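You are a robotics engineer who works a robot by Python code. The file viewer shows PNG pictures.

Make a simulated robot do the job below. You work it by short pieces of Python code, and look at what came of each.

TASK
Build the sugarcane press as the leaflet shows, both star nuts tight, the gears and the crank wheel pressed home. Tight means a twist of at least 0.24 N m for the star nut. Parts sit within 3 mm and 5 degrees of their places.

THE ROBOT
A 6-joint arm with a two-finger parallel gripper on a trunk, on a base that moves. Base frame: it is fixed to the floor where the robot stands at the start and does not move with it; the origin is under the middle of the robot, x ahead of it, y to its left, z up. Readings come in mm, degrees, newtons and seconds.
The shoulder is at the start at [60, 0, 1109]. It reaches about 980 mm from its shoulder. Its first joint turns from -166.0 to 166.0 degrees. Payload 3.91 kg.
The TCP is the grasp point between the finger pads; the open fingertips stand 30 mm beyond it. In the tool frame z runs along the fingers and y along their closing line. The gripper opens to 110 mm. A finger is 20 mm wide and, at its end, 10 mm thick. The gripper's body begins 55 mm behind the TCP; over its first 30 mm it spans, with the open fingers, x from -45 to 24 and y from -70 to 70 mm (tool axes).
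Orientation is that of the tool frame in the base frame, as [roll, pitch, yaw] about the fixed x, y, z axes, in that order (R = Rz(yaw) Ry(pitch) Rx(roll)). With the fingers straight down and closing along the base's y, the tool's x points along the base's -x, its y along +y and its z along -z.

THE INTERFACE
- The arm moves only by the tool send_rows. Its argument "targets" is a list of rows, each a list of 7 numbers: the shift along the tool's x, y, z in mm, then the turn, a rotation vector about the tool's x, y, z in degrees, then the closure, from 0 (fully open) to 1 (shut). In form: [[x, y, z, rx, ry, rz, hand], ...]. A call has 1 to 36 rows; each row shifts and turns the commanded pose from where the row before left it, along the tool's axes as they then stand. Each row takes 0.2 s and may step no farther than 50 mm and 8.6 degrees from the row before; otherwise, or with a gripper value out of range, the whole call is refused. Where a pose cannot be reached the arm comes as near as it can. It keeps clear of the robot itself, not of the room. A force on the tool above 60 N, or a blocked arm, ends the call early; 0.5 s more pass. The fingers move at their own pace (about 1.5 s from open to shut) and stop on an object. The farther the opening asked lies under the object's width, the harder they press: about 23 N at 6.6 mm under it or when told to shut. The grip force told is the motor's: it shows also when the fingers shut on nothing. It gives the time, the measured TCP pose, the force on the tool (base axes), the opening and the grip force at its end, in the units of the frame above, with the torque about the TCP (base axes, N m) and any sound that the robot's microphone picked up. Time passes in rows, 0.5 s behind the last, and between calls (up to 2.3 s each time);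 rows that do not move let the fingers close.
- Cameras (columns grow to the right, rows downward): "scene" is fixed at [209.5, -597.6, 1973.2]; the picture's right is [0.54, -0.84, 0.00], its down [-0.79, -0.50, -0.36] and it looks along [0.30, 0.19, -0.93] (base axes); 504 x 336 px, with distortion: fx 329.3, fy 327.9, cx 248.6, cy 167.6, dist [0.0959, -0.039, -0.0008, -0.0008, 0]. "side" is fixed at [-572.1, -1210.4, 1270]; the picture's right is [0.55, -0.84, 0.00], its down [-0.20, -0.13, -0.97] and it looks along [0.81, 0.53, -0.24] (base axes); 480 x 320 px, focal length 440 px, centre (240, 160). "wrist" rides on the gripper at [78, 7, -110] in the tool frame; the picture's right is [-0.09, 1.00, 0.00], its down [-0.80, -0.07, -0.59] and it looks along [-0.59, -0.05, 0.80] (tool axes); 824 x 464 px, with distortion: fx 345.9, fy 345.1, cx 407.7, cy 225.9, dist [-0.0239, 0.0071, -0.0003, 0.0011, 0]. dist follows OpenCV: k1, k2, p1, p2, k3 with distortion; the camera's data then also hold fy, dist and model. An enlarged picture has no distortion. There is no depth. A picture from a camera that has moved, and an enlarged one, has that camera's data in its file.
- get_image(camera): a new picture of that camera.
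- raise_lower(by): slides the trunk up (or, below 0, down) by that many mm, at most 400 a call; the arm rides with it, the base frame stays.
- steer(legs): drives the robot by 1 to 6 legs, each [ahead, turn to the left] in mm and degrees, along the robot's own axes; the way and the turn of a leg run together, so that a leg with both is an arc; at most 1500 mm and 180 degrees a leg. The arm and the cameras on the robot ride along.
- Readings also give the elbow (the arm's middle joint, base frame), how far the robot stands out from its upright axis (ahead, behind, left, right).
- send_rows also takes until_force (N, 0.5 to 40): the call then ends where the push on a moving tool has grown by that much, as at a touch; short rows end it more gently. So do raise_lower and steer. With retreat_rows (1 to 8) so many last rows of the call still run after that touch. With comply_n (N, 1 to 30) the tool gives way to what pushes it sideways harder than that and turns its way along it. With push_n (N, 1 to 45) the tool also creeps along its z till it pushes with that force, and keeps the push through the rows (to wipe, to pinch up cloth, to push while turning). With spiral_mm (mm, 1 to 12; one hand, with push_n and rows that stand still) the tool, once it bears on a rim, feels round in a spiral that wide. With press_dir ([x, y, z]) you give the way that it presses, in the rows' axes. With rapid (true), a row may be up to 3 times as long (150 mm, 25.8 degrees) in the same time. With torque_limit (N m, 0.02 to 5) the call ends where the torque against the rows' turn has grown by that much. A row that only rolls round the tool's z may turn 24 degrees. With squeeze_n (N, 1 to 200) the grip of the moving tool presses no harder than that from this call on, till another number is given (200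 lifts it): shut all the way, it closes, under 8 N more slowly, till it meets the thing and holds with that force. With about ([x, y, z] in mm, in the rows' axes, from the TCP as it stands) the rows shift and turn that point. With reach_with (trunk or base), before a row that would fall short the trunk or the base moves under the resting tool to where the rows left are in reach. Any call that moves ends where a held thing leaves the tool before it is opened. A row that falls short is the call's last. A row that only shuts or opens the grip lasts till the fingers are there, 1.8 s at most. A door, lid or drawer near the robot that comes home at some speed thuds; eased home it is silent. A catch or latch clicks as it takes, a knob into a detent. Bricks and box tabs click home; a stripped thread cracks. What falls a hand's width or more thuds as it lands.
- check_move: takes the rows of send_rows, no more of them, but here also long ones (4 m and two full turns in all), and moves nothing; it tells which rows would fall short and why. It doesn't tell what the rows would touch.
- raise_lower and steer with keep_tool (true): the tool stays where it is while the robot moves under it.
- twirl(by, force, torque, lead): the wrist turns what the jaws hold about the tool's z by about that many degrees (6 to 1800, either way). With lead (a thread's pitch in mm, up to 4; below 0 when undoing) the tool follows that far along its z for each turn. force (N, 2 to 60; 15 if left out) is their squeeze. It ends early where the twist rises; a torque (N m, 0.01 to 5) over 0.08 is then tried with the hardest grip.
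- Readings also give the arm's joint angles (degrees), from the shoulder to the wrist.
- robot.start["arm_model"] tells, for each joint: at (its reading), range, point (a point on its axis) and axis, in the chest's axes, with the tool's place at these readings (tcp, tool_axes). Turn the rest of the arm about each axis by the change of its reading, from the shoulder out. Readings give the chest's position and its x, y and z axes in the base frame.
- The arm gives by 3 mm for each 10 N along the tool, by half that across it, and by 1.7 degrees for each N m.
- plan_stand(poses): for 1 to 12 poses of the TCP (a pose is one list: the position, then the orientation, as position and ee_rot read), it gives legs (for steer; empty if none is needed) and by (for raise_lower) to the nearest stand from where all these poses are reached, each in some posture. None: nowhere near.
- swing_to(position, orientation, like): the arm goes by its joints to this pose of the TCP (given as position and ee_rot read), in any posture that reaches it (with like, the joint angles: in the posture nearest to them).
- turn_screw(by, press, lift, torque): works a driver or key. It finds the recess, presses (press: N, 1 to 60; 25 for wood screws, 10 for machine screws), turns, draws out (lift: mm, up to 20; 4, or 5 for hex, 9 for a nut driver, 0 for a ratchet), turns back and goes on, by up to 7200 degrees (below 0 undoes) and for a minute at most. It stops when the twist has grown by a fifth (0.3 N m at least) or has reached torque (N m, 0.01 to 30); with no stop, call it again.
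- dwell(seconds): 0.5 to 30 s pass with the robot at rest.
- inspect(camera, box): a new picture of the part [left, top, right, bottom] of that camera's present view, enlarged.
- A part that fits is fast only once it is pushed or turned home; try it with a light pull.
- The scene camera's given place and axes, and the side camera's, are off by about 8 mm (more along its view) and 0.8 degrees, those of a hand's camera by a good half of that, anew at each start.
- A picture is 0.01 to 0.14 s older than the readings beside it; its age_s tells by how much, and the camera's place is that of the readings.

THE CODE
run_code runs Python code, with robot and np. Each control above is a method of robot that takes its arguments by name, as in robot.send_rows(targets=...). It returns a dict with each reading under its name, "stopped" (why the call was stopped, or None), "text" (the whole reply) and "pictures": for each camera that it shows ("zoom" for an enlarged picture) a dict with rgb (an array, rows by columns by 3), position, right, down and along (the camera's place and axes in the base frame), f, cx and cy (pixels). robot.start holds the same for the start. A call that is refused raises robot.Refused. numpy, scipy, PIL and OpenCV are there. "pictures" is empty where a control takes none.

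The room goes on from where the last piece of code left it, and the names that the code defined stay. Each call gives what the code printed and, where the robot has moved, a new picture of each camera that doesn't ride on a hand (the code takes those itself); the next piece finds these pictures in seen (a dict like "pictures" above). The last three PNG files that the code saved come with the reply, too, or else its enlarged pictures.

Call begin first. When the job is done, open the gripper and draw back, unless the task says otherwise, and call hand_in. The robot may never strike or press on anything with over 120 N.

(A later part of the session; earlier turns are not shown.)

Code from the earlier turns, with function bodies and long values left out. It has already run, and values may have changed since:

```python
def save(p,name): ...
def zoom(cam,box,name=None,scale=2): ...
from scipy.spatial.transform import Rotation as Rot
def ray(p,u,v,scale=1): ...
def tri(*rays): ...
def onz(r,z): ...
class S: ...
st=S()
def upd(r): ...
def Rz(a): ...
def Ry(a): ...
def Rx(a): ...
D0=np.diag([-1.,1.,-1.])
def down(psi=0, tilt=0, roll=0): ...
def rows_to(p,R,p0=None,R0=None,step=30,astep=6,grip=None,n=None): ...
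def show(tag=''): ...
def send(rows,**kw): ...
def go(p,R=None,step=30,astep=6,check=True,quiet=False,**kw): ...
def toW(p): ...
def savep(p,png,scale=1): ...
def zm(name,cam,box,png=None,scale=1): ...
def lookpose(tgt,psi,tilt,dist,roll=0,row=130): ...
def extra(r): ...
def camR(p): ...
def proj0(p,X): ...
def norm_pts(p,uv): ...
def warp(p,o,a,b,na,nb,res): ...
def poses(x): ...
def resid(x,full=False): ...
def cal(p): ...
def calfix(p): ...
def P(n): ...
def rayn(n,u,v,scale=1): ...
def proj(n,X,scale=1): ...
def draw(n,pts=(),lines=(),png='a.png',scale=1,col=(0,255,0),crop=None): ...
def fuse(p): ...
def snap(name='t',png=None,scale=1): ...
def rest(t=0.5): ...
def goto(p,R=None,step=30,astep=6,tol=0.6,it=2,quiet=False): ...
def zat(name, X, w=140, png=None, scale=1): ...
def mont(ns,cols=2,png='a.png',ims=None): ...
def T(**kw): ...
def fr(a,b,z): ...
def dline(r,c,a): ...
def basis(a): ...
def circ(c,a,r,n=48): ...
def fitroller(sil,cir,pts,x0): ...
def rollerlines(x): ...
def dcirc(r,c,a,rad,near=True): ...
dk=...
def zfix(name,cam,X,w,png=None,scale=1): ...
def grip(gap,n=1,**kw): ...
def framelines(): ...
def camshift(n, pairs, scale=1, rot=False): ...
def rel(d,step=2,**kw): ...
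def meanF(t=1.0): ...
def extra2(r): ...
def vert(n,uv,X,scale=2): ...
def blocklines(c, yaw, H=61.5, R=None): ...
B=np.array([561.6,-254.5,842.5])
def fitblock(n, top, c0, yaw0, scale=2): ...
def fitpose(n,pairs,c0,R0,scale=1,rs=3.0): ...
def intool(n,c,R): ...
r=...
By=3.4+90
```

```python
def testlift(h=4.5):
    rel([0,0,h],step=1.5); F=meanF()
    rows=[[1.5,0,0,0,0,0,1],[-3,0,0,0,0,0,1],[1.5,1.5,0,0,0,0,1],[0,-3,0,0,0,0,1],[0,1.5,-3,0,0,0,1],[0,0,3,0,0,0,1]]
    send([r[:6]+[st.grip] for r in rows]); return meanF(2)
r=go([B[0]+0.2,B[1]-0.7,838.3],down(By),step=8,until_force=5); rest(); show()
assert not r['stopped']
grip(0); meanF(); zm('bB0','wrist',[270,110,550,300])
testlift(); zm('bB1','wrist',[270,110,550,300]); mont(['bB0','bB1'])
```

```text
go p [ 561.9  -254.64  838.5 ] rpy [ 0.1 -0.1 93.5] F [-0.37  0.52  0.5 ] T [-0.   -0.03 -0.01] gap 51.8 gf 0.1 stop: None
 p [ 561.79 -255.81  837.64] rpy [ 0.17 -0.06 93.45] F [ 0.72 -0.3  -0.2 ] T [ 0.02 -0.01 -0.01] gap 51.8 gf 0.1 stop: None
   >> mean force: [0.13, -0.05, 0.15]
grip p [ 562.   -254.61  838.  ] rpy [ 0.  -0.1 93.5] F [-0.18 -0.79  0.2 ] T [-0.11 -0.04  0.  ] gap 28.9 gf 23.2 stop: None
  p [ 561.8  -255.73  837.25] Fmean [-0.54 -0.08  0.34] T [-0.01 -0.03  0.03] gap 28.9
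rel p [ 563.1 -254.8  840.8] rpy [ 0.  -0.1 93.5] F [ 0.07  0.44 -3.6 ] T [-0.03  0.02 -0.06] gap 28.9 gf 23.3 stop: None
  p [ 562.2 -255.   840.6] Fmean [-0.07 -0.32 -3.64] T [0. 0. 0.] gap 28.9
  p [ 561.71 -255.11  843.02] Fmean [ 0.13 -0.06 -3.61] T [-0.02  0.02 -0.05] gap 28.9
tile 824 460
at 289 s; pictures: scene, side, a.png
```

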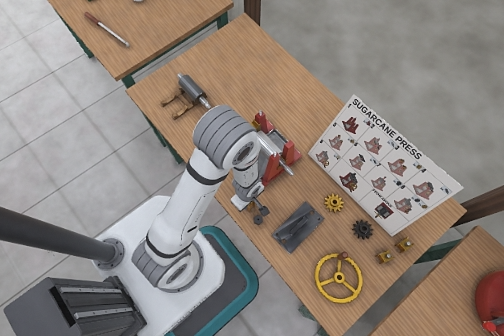

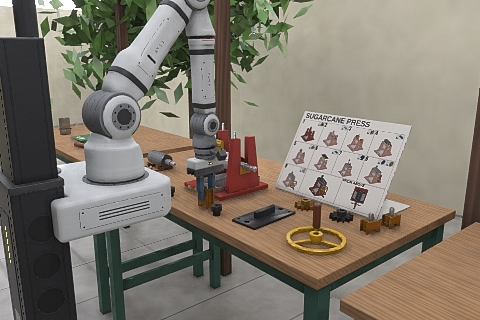

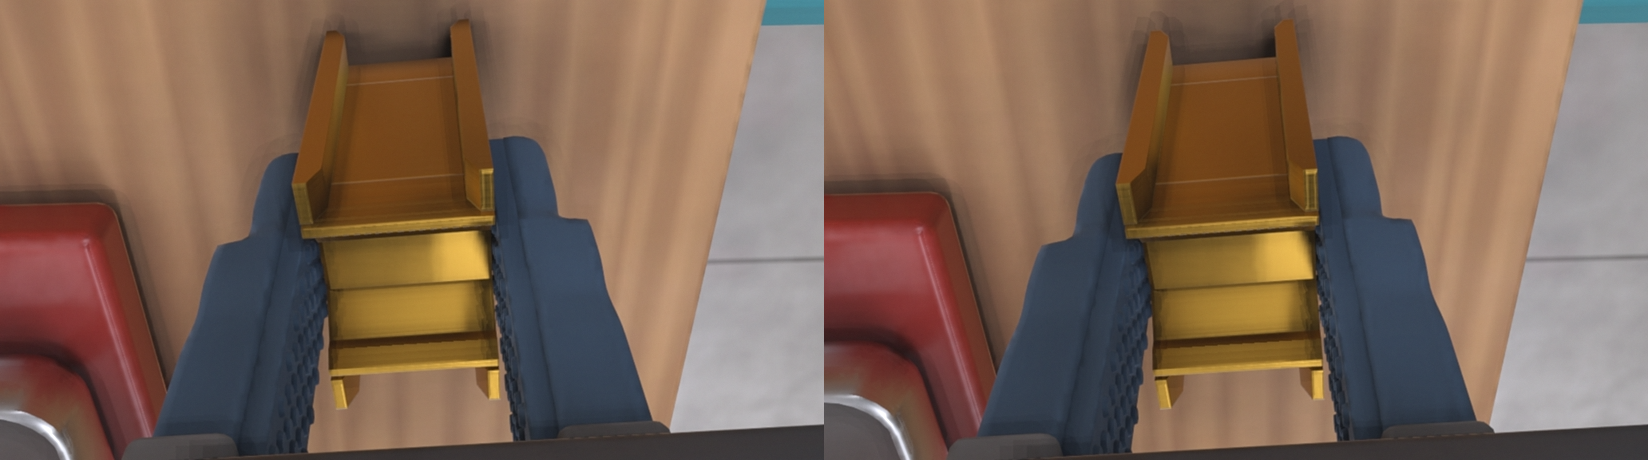

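```python
c,R=fitpose('bB1',[((-22.9,-14.4,0),(292,184)),((-22.9,14.4,0),(494,168)),((22.9,14.4,0),(499,398)),((22.9,-14.4,0),(336,408)),((-22.9,-14.4,-61.5),(326,32)),((-22.9,14.4,-61.5),(469,20))],st.p+[0,0,4],Rz(By))
ci,Ri=intool('bB1',c,R); print(ci,Rot.from_matrix(D0@Ri).as_euler('xyz',degrees=True))
rel([0,0,30],step=4); meanF()
assert st.last['finger_gap']>27
go([580,-254,1000],down(By),step=10); 
go([610,-240,1080],down(60),step=12); meanF()
assert st.last['finger_gap']>27
Rt=down(0.3); tgt=fr(0,-74,1046)-(Rt@ci)*[1,1,0]
goto(tgt+[0,0,34],Rt,step=15,it=0); goto(tgt,Rt,step=8,it=1); meanF(); print('block at',st.p+st.R@ci,'target',fr(0,-74,0))
zm('t','wrist',[270,30,550,300]); draw('t',lines=framelines()+blocklines(st.p+st.R@ci,0,R=st.R@Ri),scale=2);
```

```text
res [ 0.87 -0.69 -0.97  0.37  0.26  0.58  0.12  0.4   0.63 -0.39 -0.9  -0.29]
[-0.44  0.52 -5.65] [-0.23 -0.06 -0.11]
rel p [ 561.59 -254.32  871.1 ] rpy [ 0.1 -0.1 93.5] F [-0.81  0.59 -4.2 ] T [-0.02 -0.01  0.  ] gap 28.9 gf 22.8 stop: None
  p [ 562.86 -256.23  871.7 ] Fmean [-0.11  0.2  -3.75] T [ 0.07 -0.01  0.02] gap 28.9
go p [ 579.77 -252.21 1000.4 ] rpy [ 0.1 -0.1 93.5] F [ 0.  0. -3.] T [0.01 0.   0.01] gap 28.9 gf 22.4 stop: None
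go p [ 610.06 -239.08 1080.5 ] rpy [-0.1  0.4 60.1] F [-0.09  0.29 -3.5 ] T [-0.01 -0.01  0.02] gap 28.9 gf 23.3 stop: None
  p [ 609.35 -239.54 1079.25] Fmean [ 0.08 -0.38 -3.53] T [-0.03 -0.01  0.  ] gap 28.9
at p [ 737.47 -227.14 1081.51] rpy [ 0.38 -0.26 -0.05] F [-0.27 -0.82 -2.5 ] T [ 0.02  0.02 -0.01] gap 28.9 gf 23.3 stop: None
at p [ 737.89 -226.86 1046.65] rpy [-0.4  -0.34  0.5 ] F [ 0.05  0.54 -4.1 ] T [-0.02  0.02  0.01] gap 28.9 gf 23.4 stop: None
  p [ 737.89 -226.86 1046.73] Fmean [-0.16 -0.19 -3.47] T [ 0.    0.02 -0.01] gap 28.9
block at [ 738.29 -226.3  1052.37] target [ 737.94 -224.7     0.  ]
at 304 s; pictures: scene, side, a.png
```

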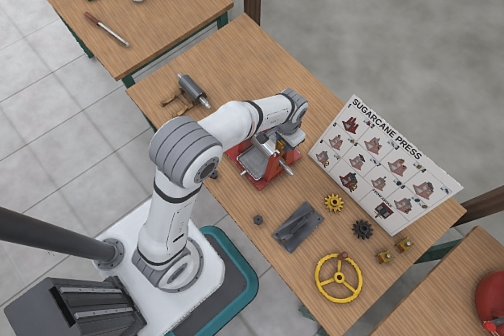

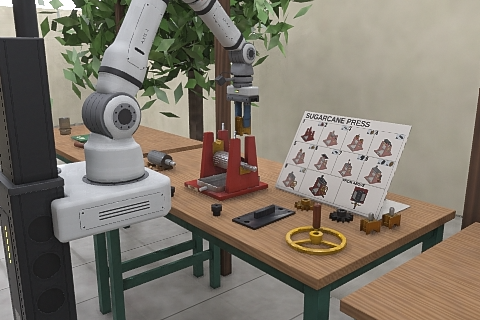

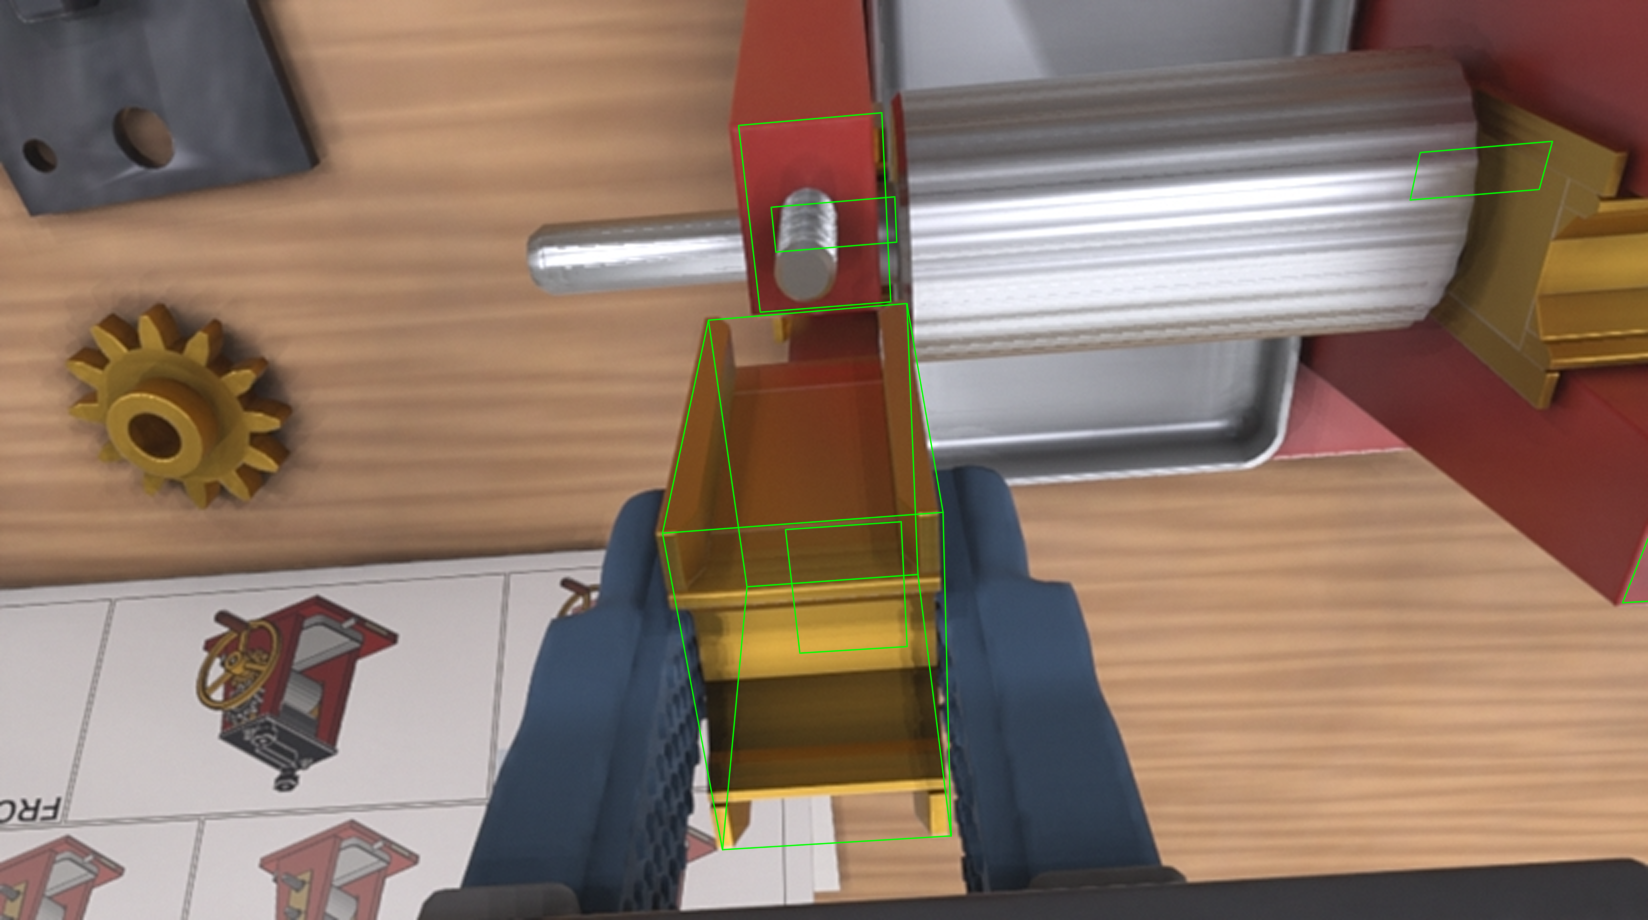

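```python
go(st.p+[-0.4,0.8,-4],down(0.3,0,0.15),step=2); meanF(); show()
r=rel([0,0,-20],step=2,until_force=5); meanF()
if not r['stopped']:
    r=rel([0,0,-45],step=4,until_force=5); meanF()
if not r['stopped']:
    r=rel([0,0,936-st.p[2]],step=2,until_force=4); meanF()
zm('t','wrist',[270,30,550,300],'a.png',1); zfix('t2','side',fr(0,-40,940),90,'b.png',2)
```

```text
go p [ 737.31 -224.02 1044.  ] rpy [0.  0.1 0.5] F [-0.54  0.05 -3.1 ] T [-0.01  0.02  0.  ] gap 28.9 gf 22.9 stop: None
  p [ 736.93 -224.42 1042.98] Fmean [-0.21  0.26 -3.56] T [ 0.03 -0.    0.01] gap 28.9
 p [ 736.93 -224.42 1042.98] rpy [0.   0.11 0.48] F [ 0.19  0.06 -3.9 ] T [ 0.03 -0.    0.01] gap 28.9 gf 23.0 stop: None
rel p [ 737.16 -225.22 1022.2 ] rpy [0.3 0.4 0.5] F [-0.27 -0.5  -3.8 ] T [-0.    0.01 -0.02] gap 28.9 gf 22.8 stop: None
  p [ 737.65 -225.34 1023.3 ] Fmean [-0.09  0.06 -3.3 ] T [ 0.02  0.02 -0.02] gap 28.9
rel p [ 739.31 -225.08  978.8 ] rpy [0.3 0.4 0.5] F [-0.14 -0.57 -4.1 ] T [-0.    0.04  0.  ] gap 28.9 gf 23.0 stop: None
  p [ 737.44 -224.73  978.18] Fmean [-0.08  0.08 -3.44] T [ 0.01 -0.01 -0.03] gap 28.9
   >> stopped in row 22: the force on the tool changed by as much as was asked; the commanded pose now lies on the row's line, as far along as the tool got
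rel p [ 737.78 -224.5   942.1 ] rpy [0.2 0.4 0.5] F [ 0.07  0.12 -2.1 ] T [-0.02 -0.03 -0.01] gap 28.9 gf 23.6 stop: stopped in row 22: the force on the tool changed by as much as was asked; the commanded pose now lies on the row's line, as far along as the tool got
  p [ 737.76 -224.63  941.31] Fmean [-0.7  -0.09 -1.9 ] T [-0.01 -0.04  0.02] gap 28.9
at 319 s; pictures: scene, side, a.png, b.png
```

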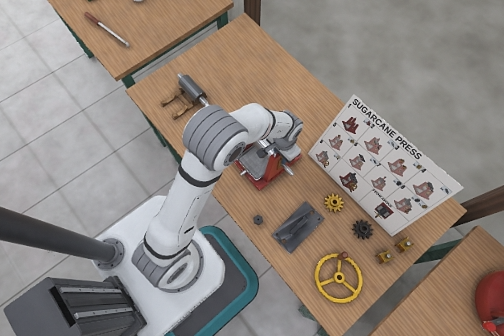

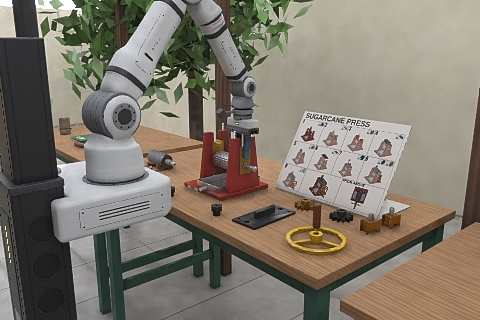

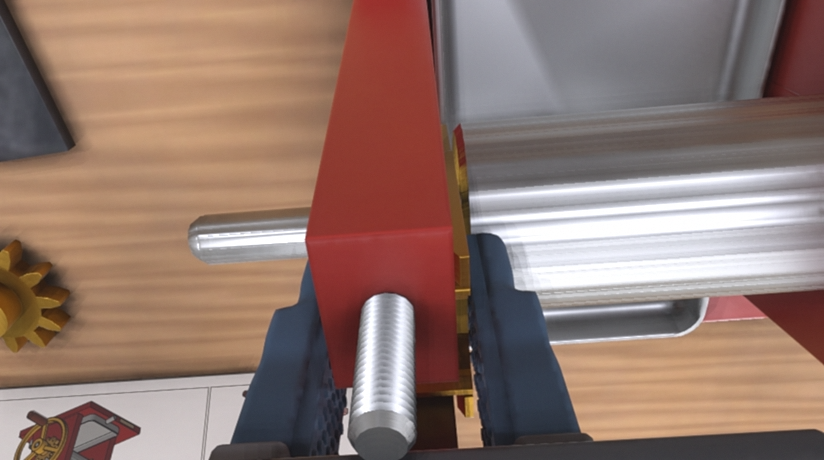

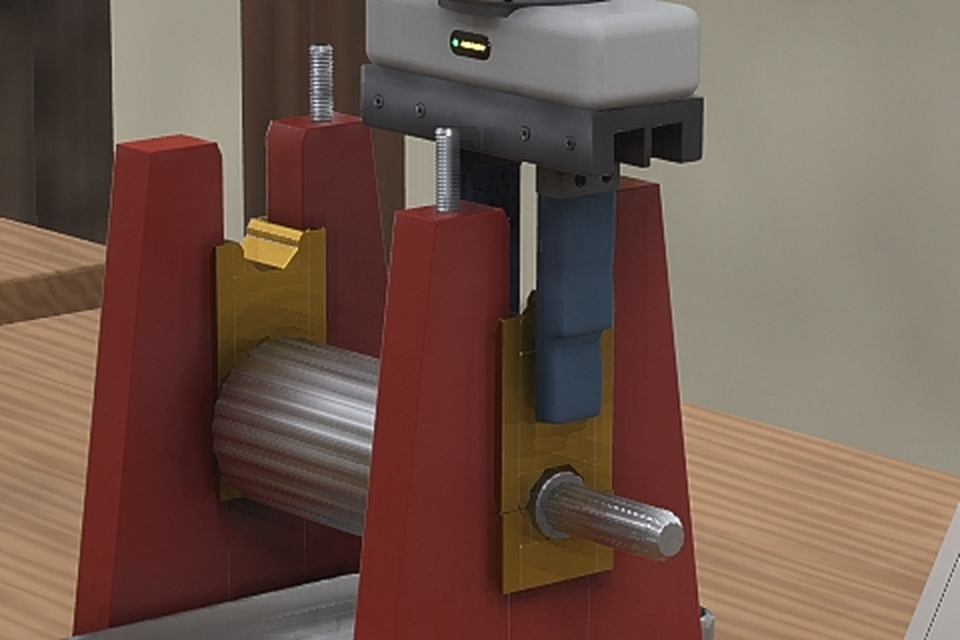

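```python
rel([0,0,0.8]); meanF()
grip(42); meanF()
rel([0,0,70],step=8,until_force=6); rest()
zm('t','wrist',[270,30,550,300]); draw('t',lines=framelines()+blocklines(fr(0,-74,945.5),0.3),scale=1,png='b.png');
go(fr(0,-74,1080),down(0.3),step=15); 
go([697,100,1080],down(90.2)); grip(80)
goto([696.8,263.5,900],down(90.2),step=20,it=1)
snap('t'); draw('t',lines=rollerlines(dk),png='a.png',scale=2);
```

```text
rel p [ 737.14 -225.85  942.  ] rpy [0.2 0.4 0.5] F [ 0.33  1.98 -3.7 ] T [ 0.02 -0.03 -0.04] gap 28.9 gf 23.1 stop: None
  p [ 737.16 -225.46  941.98] Fmean [ 0.36  0.22 -3.69] T [-0.01 -0.01 -0.03] gap 28.9
   >> mean force: [0.03, 0.07, -1.48]
grip p [ 738.49 -225.12  942.6 ] rpy [0.2 0.4 0.5] F [-0.82 -0.04  0.1 ] T [ 0.03  0.01 -0.04] gap 41.9 gf 0.1 stop: None
  p [ 738.09 -225.    943.03] Fmean [-0.08 -0.06 -0.03] T [0.01 0.   0.  ] gap 41.9
rel p [ 737.38 -225.25 1014.3 ] rpy [0.2 0.4 0.5] F [-0.43  0.71  0.7 ] T [0.03 0.02 0.01] gap 41.9 gf 0.1 stop: None
go p [ 737.94 -222.99 1079.8 ] rpy [-0.  -0.2  0. ] F [0.2  0.37 0.2 ] T [ 0.    0.   -0.04] gap 41.9 gf 0.1 stop: None
go p [ 696.01   98.5  1080.4 ] rpy [-0.1 -0.1 90.6] F [ 0.48 -0.9  -0.2 ] T [-0.02  0.   -0.01] gap 41.9 gf 0.0 stop: None
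   >> mean force: [0.1, -0.17, 0.1]
grip p [ 696.15   98.75 1080.2 ] rpy [-0.1 -0.1 90.5] F [-0.07 -0.44 -0.7 ] T [ 0.01 -0.01 -0.05] gap 80.2 gf 0.1 stop: None
at p [696.84 262.14 900.71] rpy [ 0.04  0.04 90.5 ] F [ 0.06 -0.19 -0.1 ] T [-0.01 -0.02  0.01] gap 80.2 gf 0.1 stop: None
at 336 s; pictures: scene, side, b.png, a.png
```

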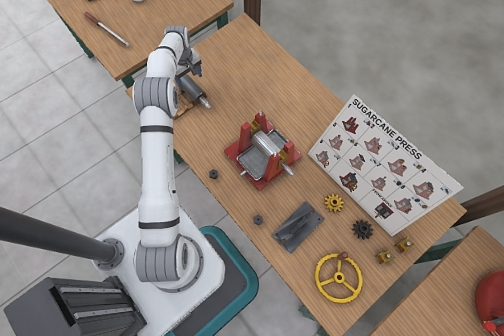

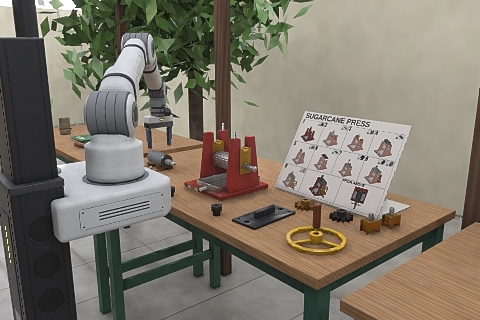

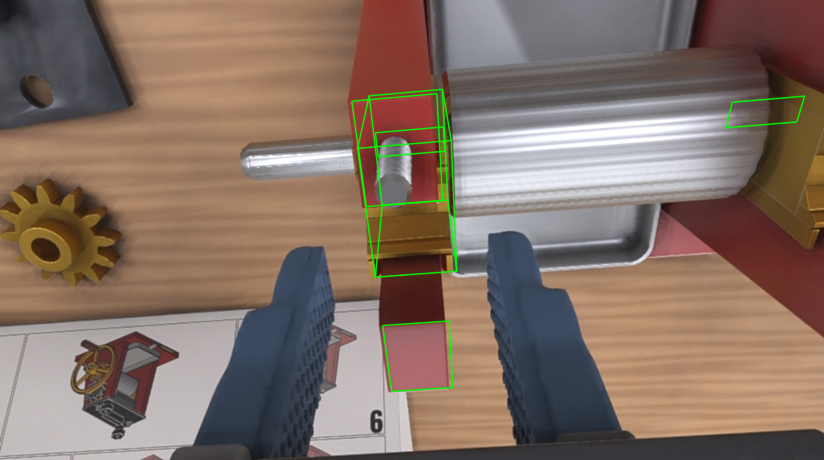

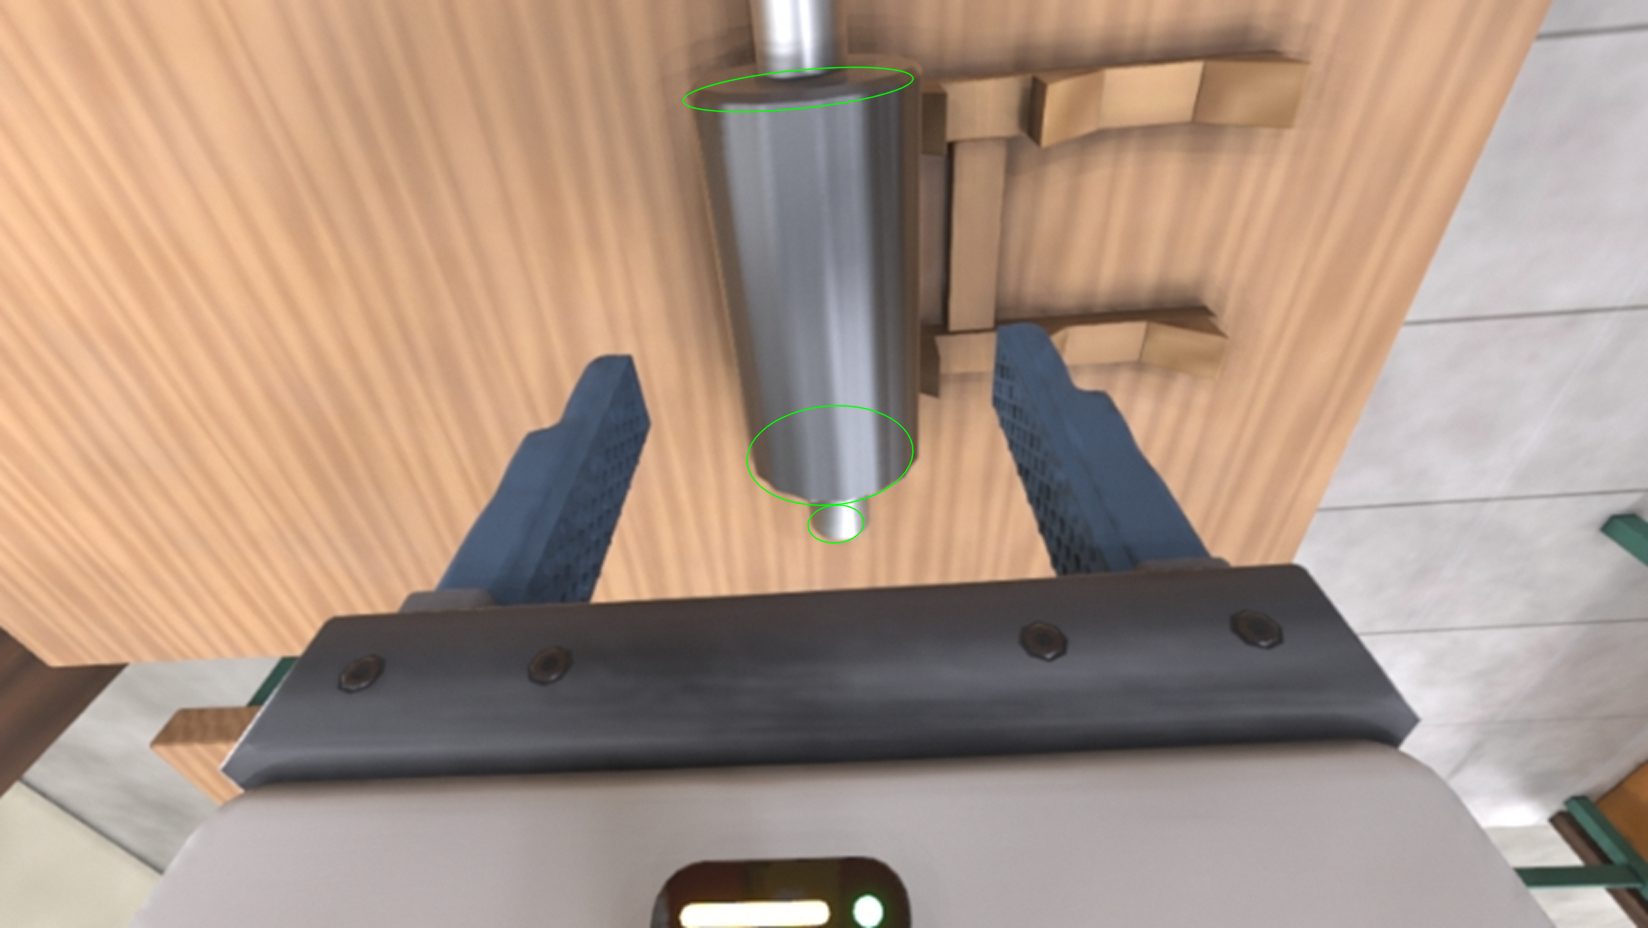

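```python
r=go([696.2,262.7,828],down(90.3,0),step=8,until_force=6); rest(); show()
assert not r['stopped']
grip(0); meanF(); snap('g0'); pg=st.p.copy()
testlift(9); snap('g1')
zm('g1z','wrist',[280,0,520,135])
c=st.p+np.array([0,2.3,-10]); a=Rz(0.3)@np.array([0,1.,0])
L=[circ(c-a*58.4,a,10.6),circ(c-a*58.4,a,26.7),circ(c-a*56.4,a,28.7)]
draw('g1z',lines=L,png='b.png',scale=2); mont(['g0','g1'])
```

```text
go p [697.11 264.57 828.3 ] rpy [-0.   0.1 90.5] F [ 1.33  0.09 -0.9 ] T [0.01 0.02 0.01] gap 80.2 gf 0.0 stop: None
 p [696.65 264.   828.85] rpy [ 0.03  0.12 90.47] F [-0.15  0.48 -0.7 ] T [0.03 0.01 0.  ] gap 80.2 gf 0.0 stop: None
   >> mean force: [-0.34, 0.1, 0.43]
grip p [696.3  264.12 827.4 ] rpy [ 0.1  0.1 90.3] F [-1.07  0.09  0.2 ] T [-0.08  0.02  0.  ] gap 57.5 gf 23.4 stop: None
  p [696.54 264.95 827.45] Fmean [-0.7  -0.12  0.78] T [-0.06  0.01  0.01] gap 57.5
rel p [698.46 264.26 830.8 ] rpy [ 0.1  0.2 90.3] F [ -0.    -1.36 -14.4 ] T [0.03 0.02 0.  ] gap 57.5 gf 22.9 stop: None
  p [697.52 264.01 831.89] Fmean [ -0.19   0.22 -14.27] T [ 0.03 -0.   -0.04] gap 57.5
  p [696.81 264.36 832.26] Fmean [ -0.04   0.03 -14.15] T [0.02 0.01 0.01] gap 57.4
tile 824 464
at 348 s; pictures: scene, side, b.png, a.png
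```

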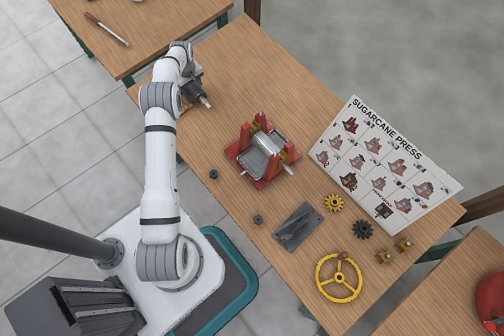

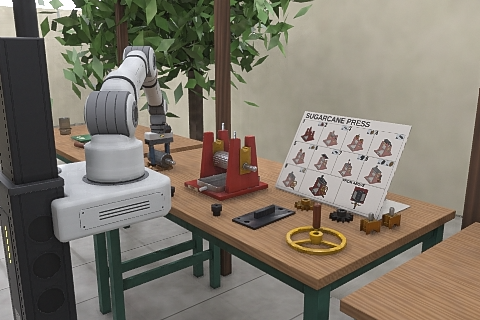

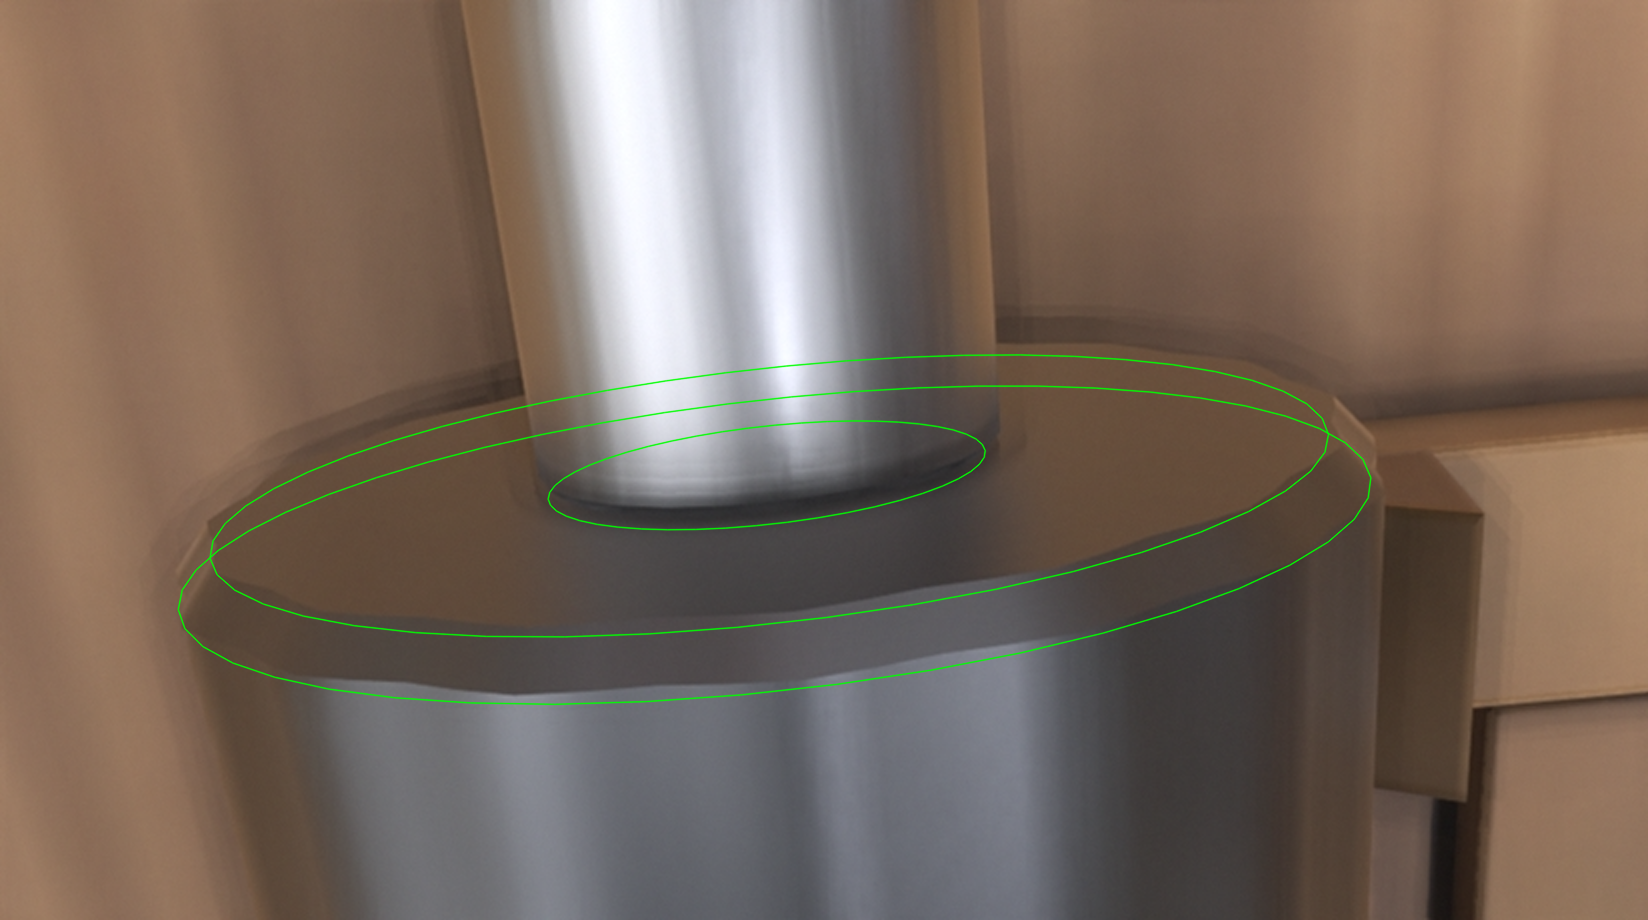

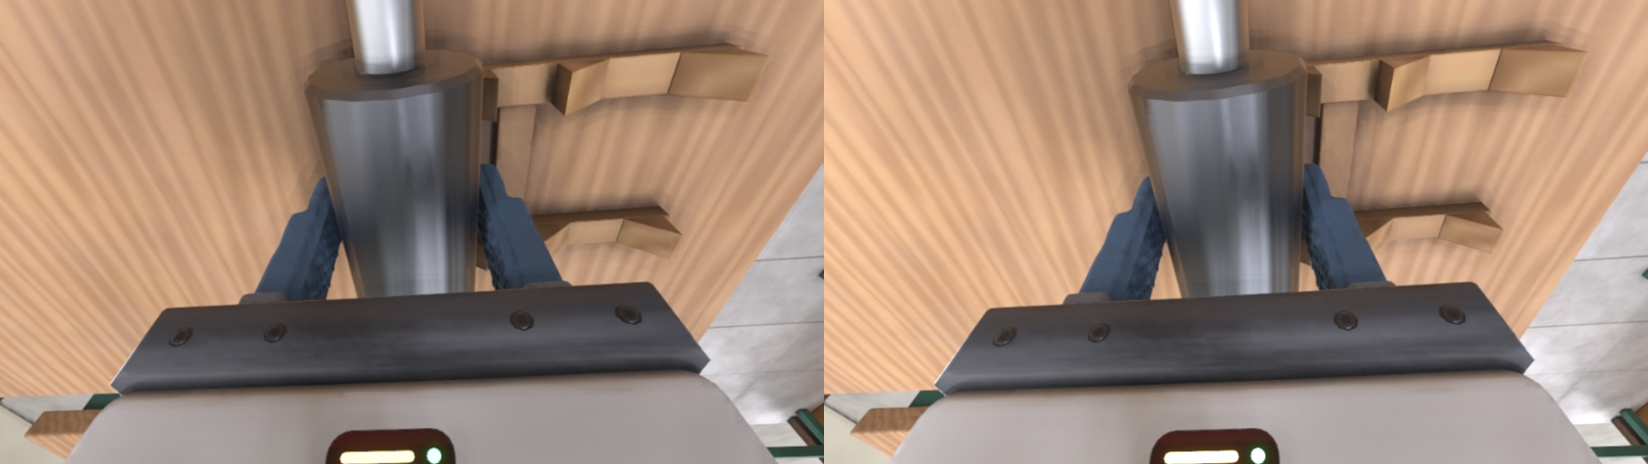

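```python
go(st.p+[0,0,60],step=8); rest()
go([697,255,1065],down(90.3),step=15); rest()
assert st.last['finger_gap']>55
goto(fr(0,-1.8,1065),down(90.3),step=18,it=0)
goto(fr(0,-1.8,1030),down(90.3),step=8,it=0)
r=go(fr(0,-1.8,992),down(90.3),step=5,until_force=5); meanF(); show()
zm('t3','wrist',[220,0,580,200])
c=st.p+np.array([0,1.6,-10]); a=Rz(0.3)@np.array([0,1.,0])
L=[circ(c-a*58.4,a,10.6),circ(c-a*58.4,a,26.7),circ(c-a*56.4,a,28.7)]
draw('t3',lines=L+framelines()+blocklines(fr(0,-74,945.5),0.3)[:1],png='a.png',scale=2);
```

```text
go p [696.84 262.72 896.3 ] rpy [ 0.1  0.1 90.3] F [  0.44  -0.07 -14.  ] T [-0.02 -0.02 -0.02] gap 56.9 gf 20.7 stop: None
go p [ 696.92  256.99 1065.8 ] rpy [-0.1 -0.3 90.2] F [  0.21  -0.35 -14.3 ] T [-0.02 -0.02 -0.01] gap 56.9 gf 21.9 stop: None
at p [ 738.35 -152.98 1063.06] rpy [ 0.22  0.08 90.27] F [  0.19   0.06 -14.5 ] T [ 0.04 -0.04 -0.03] gap 56.9 gf 21.6 stop: None
at p [ 737.46 -152.36 1031.98] rpy [ 0.22  0.08 90.25] F [  0.22  -0.04 -14.2 ] T [ 0.02 -0.04  0.  ] gap 56.9 gf 21.5 stop: None
go p [ 736.58 -153.55  992.  ] rpy [-0.  -0.4 90.8] F [ -0.18   0.26 -13.8 ] T [0.02 0.01 0.  ] gap 56.9 gf 21.3 stop: None
  p [ 737.56 -152.88  991.85] Fmean [ -0.02  -0.18 -14.38] T [ 0.02 -0.03 -0.02] gap 56.9
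 p [ 737.56 -152.88  991.85] rpy [ 0.   -0.29 90.69] F [ -0.05  -0.54 -14.7 ] T [ 0.02 -0.03 -0.02] gap 56.9 gf 21.5 stop: None
at 366 s; pictures: scene, side, a.png
```

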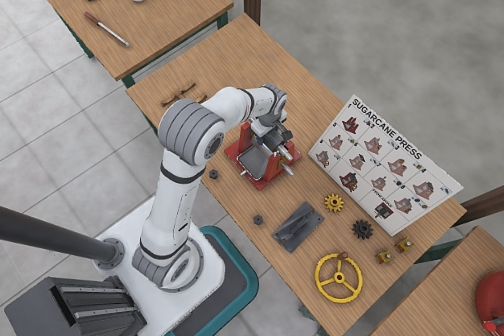

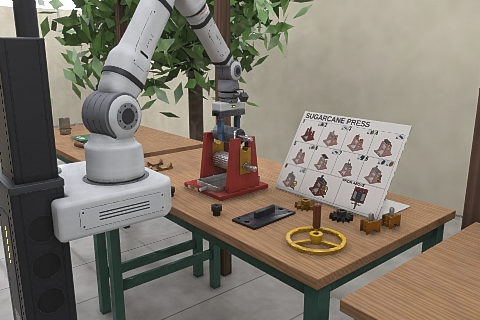

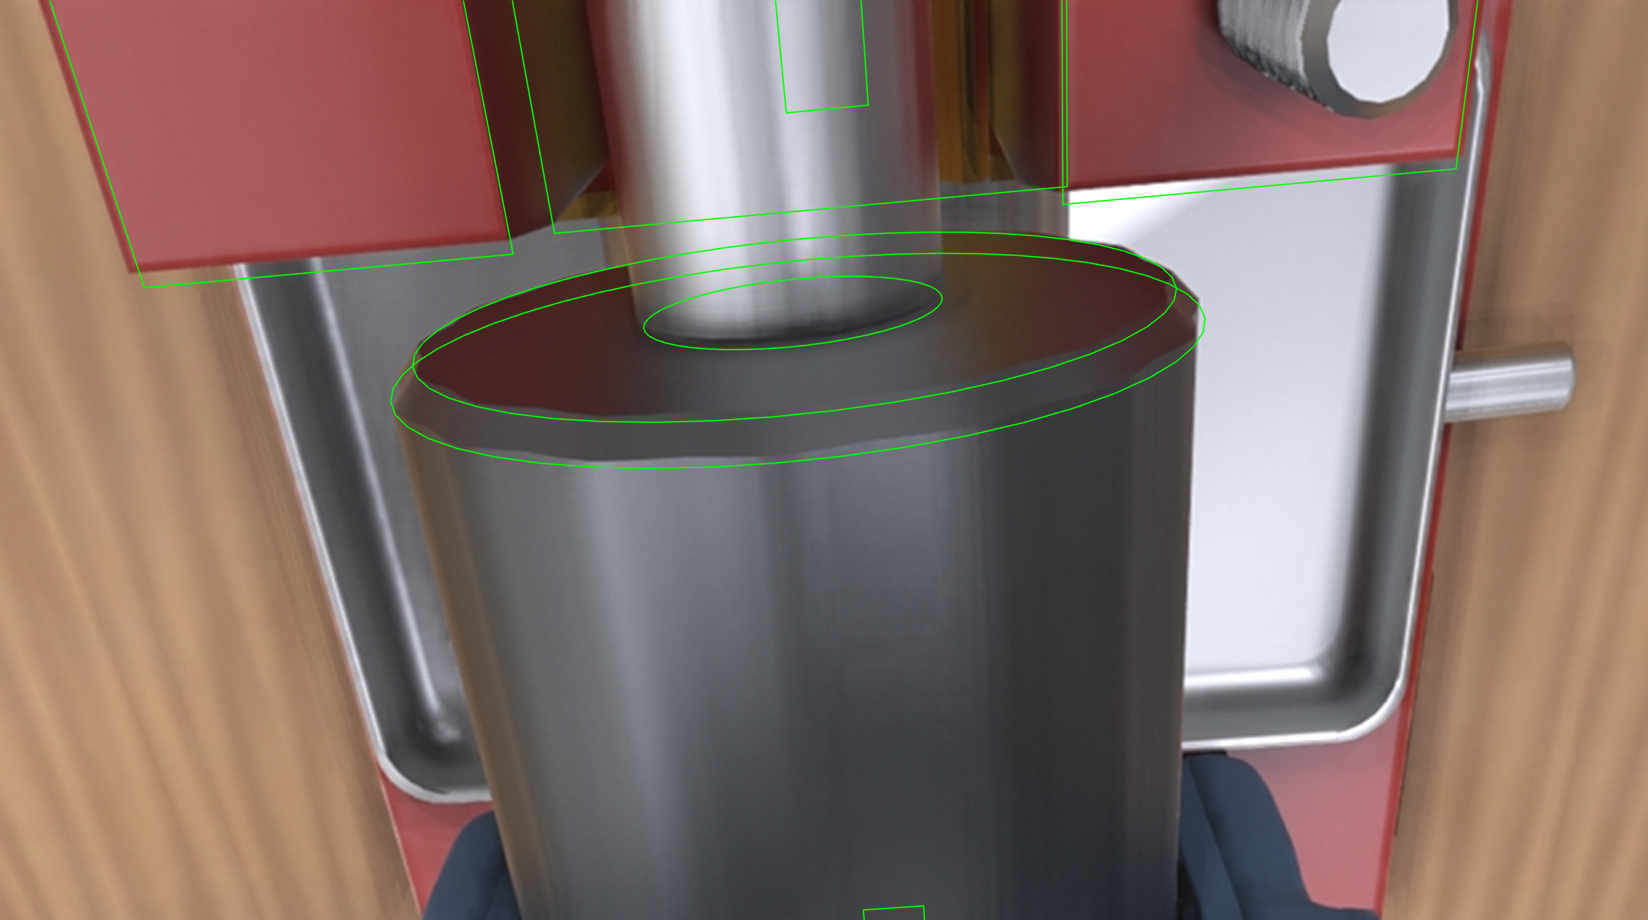

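```python
go(st.p+[0.4,-0.1,-3],down(90.35),step=3); meanF()
r=rel([0,0,-42],step=2,until_force=8); Fm=meanF()
assert abs(st.p[2]-956)<3
rel([0,0,Fm[2]*0.32],step=1); Fm=meanF()
if Fm[2]<-3:
    rel([0,0,Fm[2]*0.3],step=1); Fm=meanF()
if abs(Fm[2])<4:
    grip(80); meanF()
    rel([0,0,60],step=8); rest(); go(fr(0,-2,1085),down(90.3),step=20); rest()
    zfix('t2','side',fr(0,0,930),100,'b.png',2); snap('t','a.png',1)
```

```text
go p [ 738.83 -152.03  988.5 ] rpy [-0.3  0.1 90.3] F [ -0.7   -0.11 -14.2 ] T [ 0.03 -0.01  0.01] gap 56.9 gf 21.9 stop: None
  p [ 738.64 -153.63  987.57] Fmean [ -0.19   0.13 -14.01] T [ 0.01  0.   -0.01] gap 56.9
   >> stopped in row 19: the force on the tool changed by as much as was asked; the commanded pose now lies on the row's line, as far along as the tool got
rel p [ 738.76 -152.47  957.3 ] rpy [-0.2  0.1 90.3] F [ -1.04  -0.01 -13.6 ] T [-0.04 -0.02 -0.03] gap 56.9 gf 21.6 stop: stopped in row 19: the force on the tool changed by as much as was asked; the commanded pose now lies on the row's line, as far along as the tool got
  p [ 738.48 -153.21  957.12] Fmean [ -0.1    0.13 -13.71] T [-0.04  0.03 -0.02] gap 56.9
rel p [ 738.5  -151.61  957.  ] rpy [-0.3  0.1 90.3] F [-1.74 -0.11 -1.  ] T [0.01 0.09 0.03] gap 56.9 gf 21.5 stop: None
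  p [ 738.67 -153.44  957.08] Fmean [-0.8  -0.18  0.77] T [0.02 0.09 0.04] gap 56.9
   >> mean force: [-0.1, -0.35, -1.81]
grip p [ 738.6  -152.31  956.9 ] rpy [-0.2  0.1 90.3] F [ 0.4   0.75 -0.1 ] T [-0.02  0.    0.  ] gap 79.9 gf 0.1 stop: None
  p [ 738.46 -153.72  956.78] Fmean [-0.21 -0.01  0.24] T [-0.   -0.02 -0.03] gap 79.9
rel p [ 738.61 -151.99 1012.6 ] rpy [-0.2  0.1 90.3] F [ 0.   0.  -0.3] T [-0.02 -0.01  0.03] gap 79.9 gf 0.0 stop: None
go p [ 737.91 -153.46 1083.3 ] rpy [-0.2  0.1 90.3] F [ 0.15 -0.16 -0.3 ] T [-0.01 -0.03  0.03] gap 79.9 gf 0.1 stop: None
at 383 s; pictures: scene, side, b.png, a.png
```

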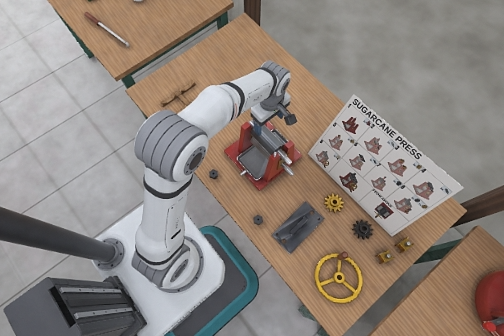

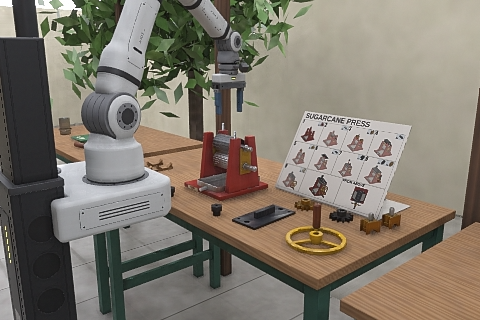

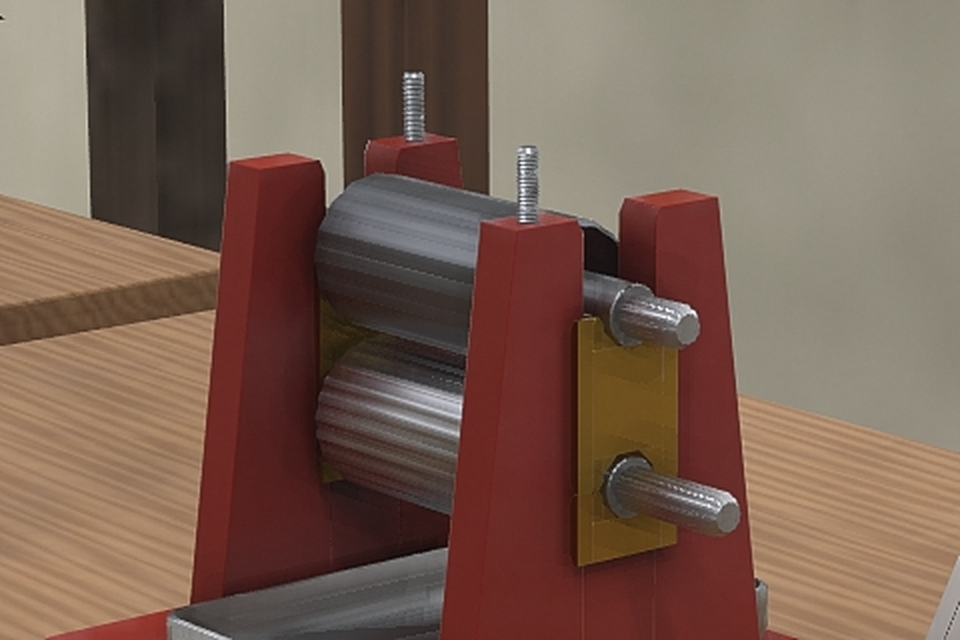

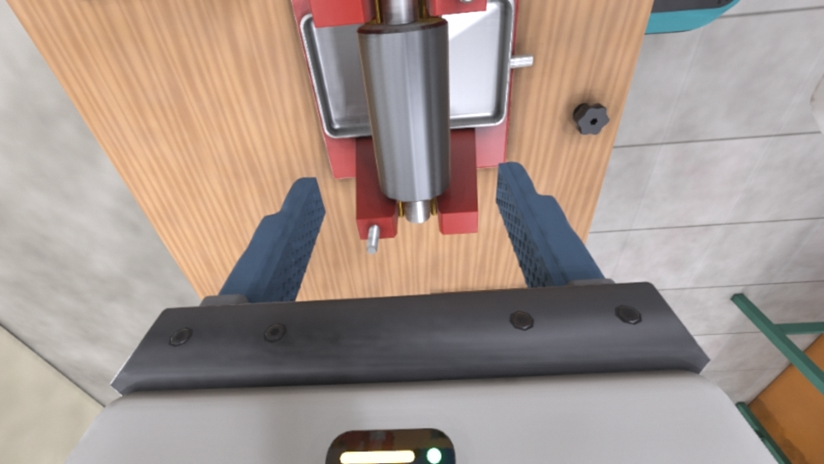

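```python
grip(110)
go([730,-400,1085],down(30)); go([770,-690,1000],down(0))
goto([800,-700,915],down(0,0),it=0); snap('u0','c.png',1); zat('u0z',[830,-700,815],260,'a.png',2)
print(robot.check_move(targets=rows_to([815,-730,915],down(70,0)))['text'])
```

```text
>> mean force: [0.42, 0.1, 0.09]
grip p [ 736.88 -152.83 1083.9 ] rpy [-0.2  0.1 90.3] F [-0.56  0.46  1.5 ] T [0.01 0.01 0.  ] gap 109.8 gf 0.0 stop: None
go p [ 730.16 -401.05 1085.2 ] rpy [ 0.1  0.3 30.1] F [ 1.32 -0.54 -0.4 ] T [-0.    0.01 -0.01] gap 109.8 gf 0.0 stop: None
go p [ 768.87 -689.43 1001.1 ] rpy [ 0.  -0.2 -0.4] F [0.19 0.06 0.6 ] T [-0.02 -0.04 -0.01] gap 109.8 gf 0.0 stop: None
at p [ 803.61 -699.57  914.04] rpy [ 0.   -0.17  0.15] F [ 0.49  0.78 -0.2 ] T [-0.01  0.02  0.  ] gap 109.8 gf 0.0 stop: None
every row is in reach
at 390 s; pictures: scene, side, c.png, a.png
```

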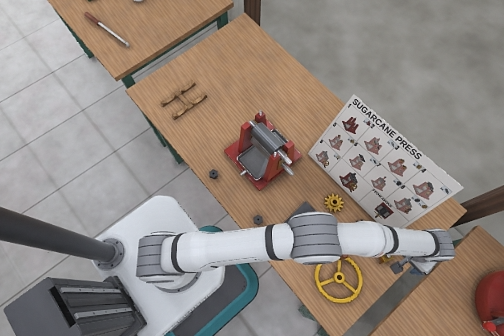

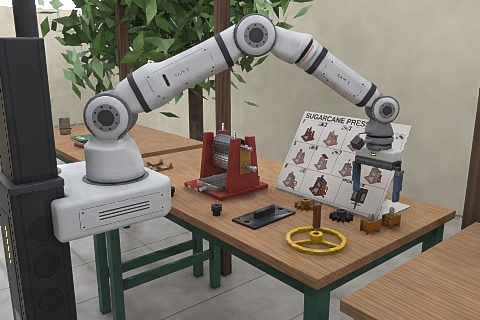

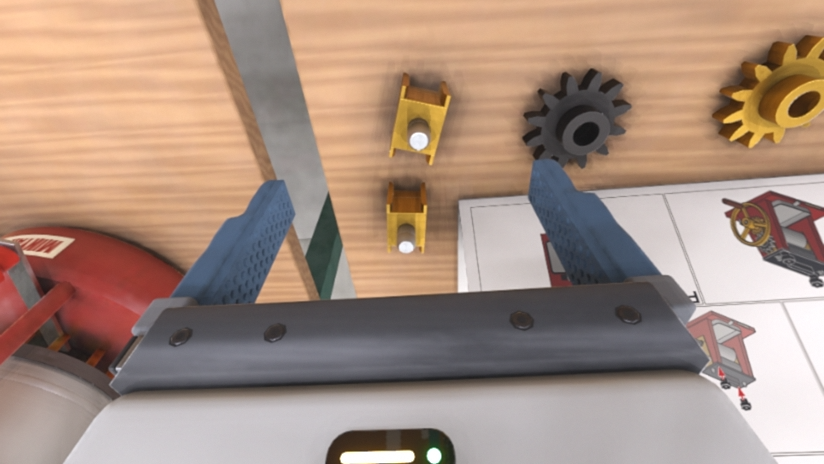

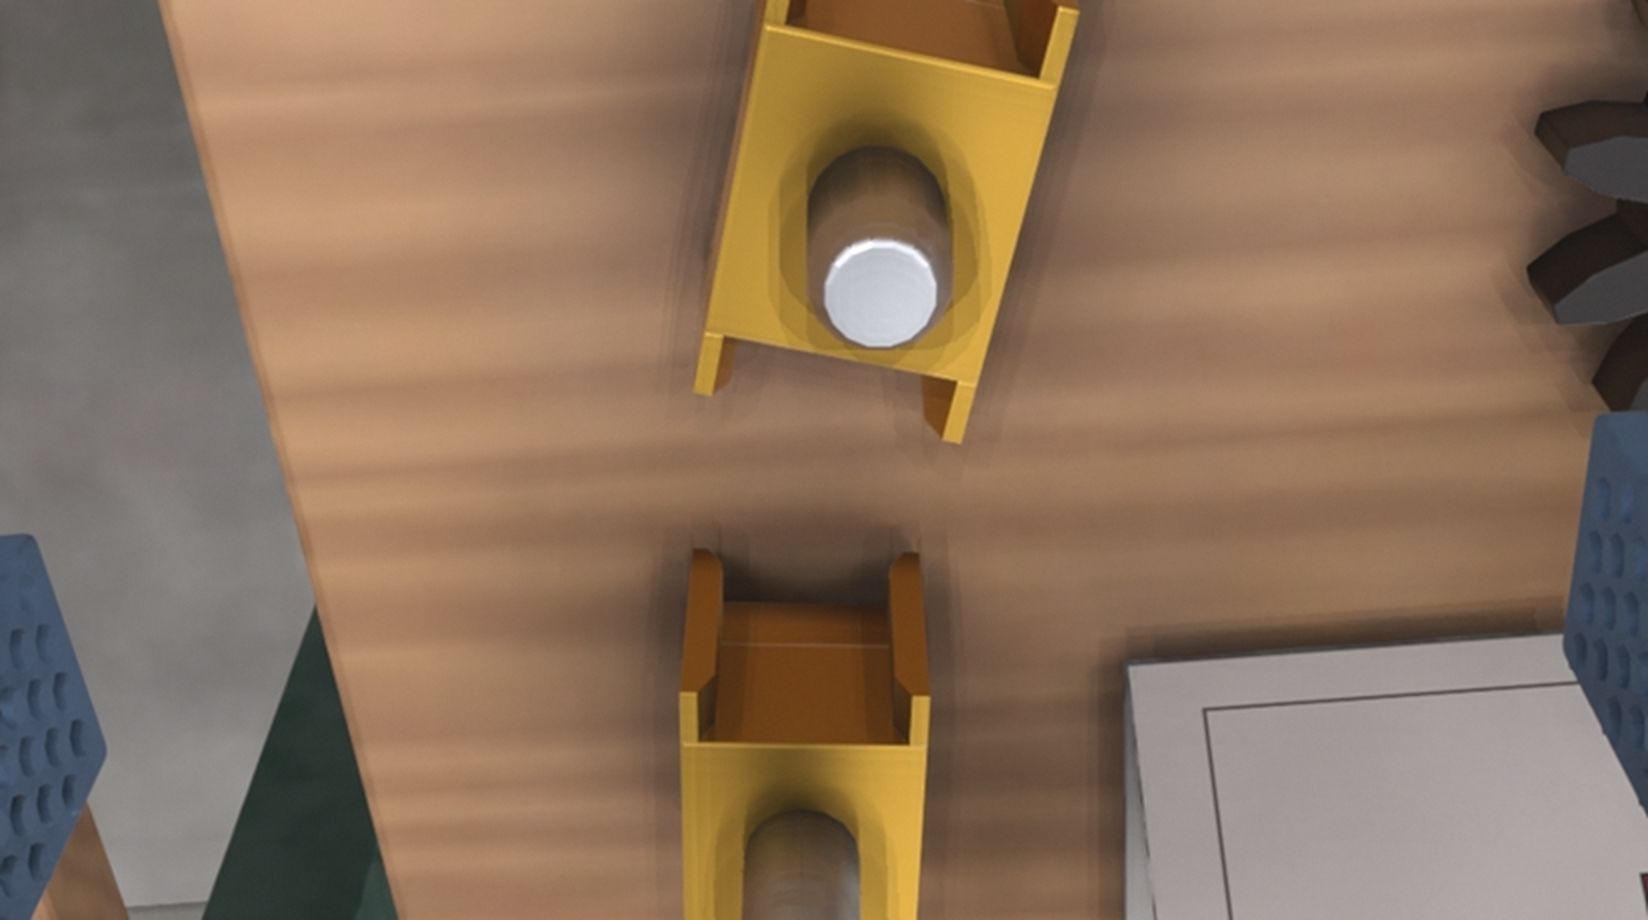

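```python
zm('u0z','wrist',[250,60,610,263],'a.png',2)
goto([800,-745,925],down(65,-5),it=0,step=15); snap('u1'); zat('u1z',[830,-700,815],360,'b.png',2)
```

```text
at p [ 797.94 -745.64  924.34] rpy [ 0.04 -5.14 64.98] F [0.73 0.01 0.7 ] T [0.01 0.01 0.01] gap 109.8 gf 0.0 stop: None
at 394 s; pictures: scene, side, a.png, b.png
```

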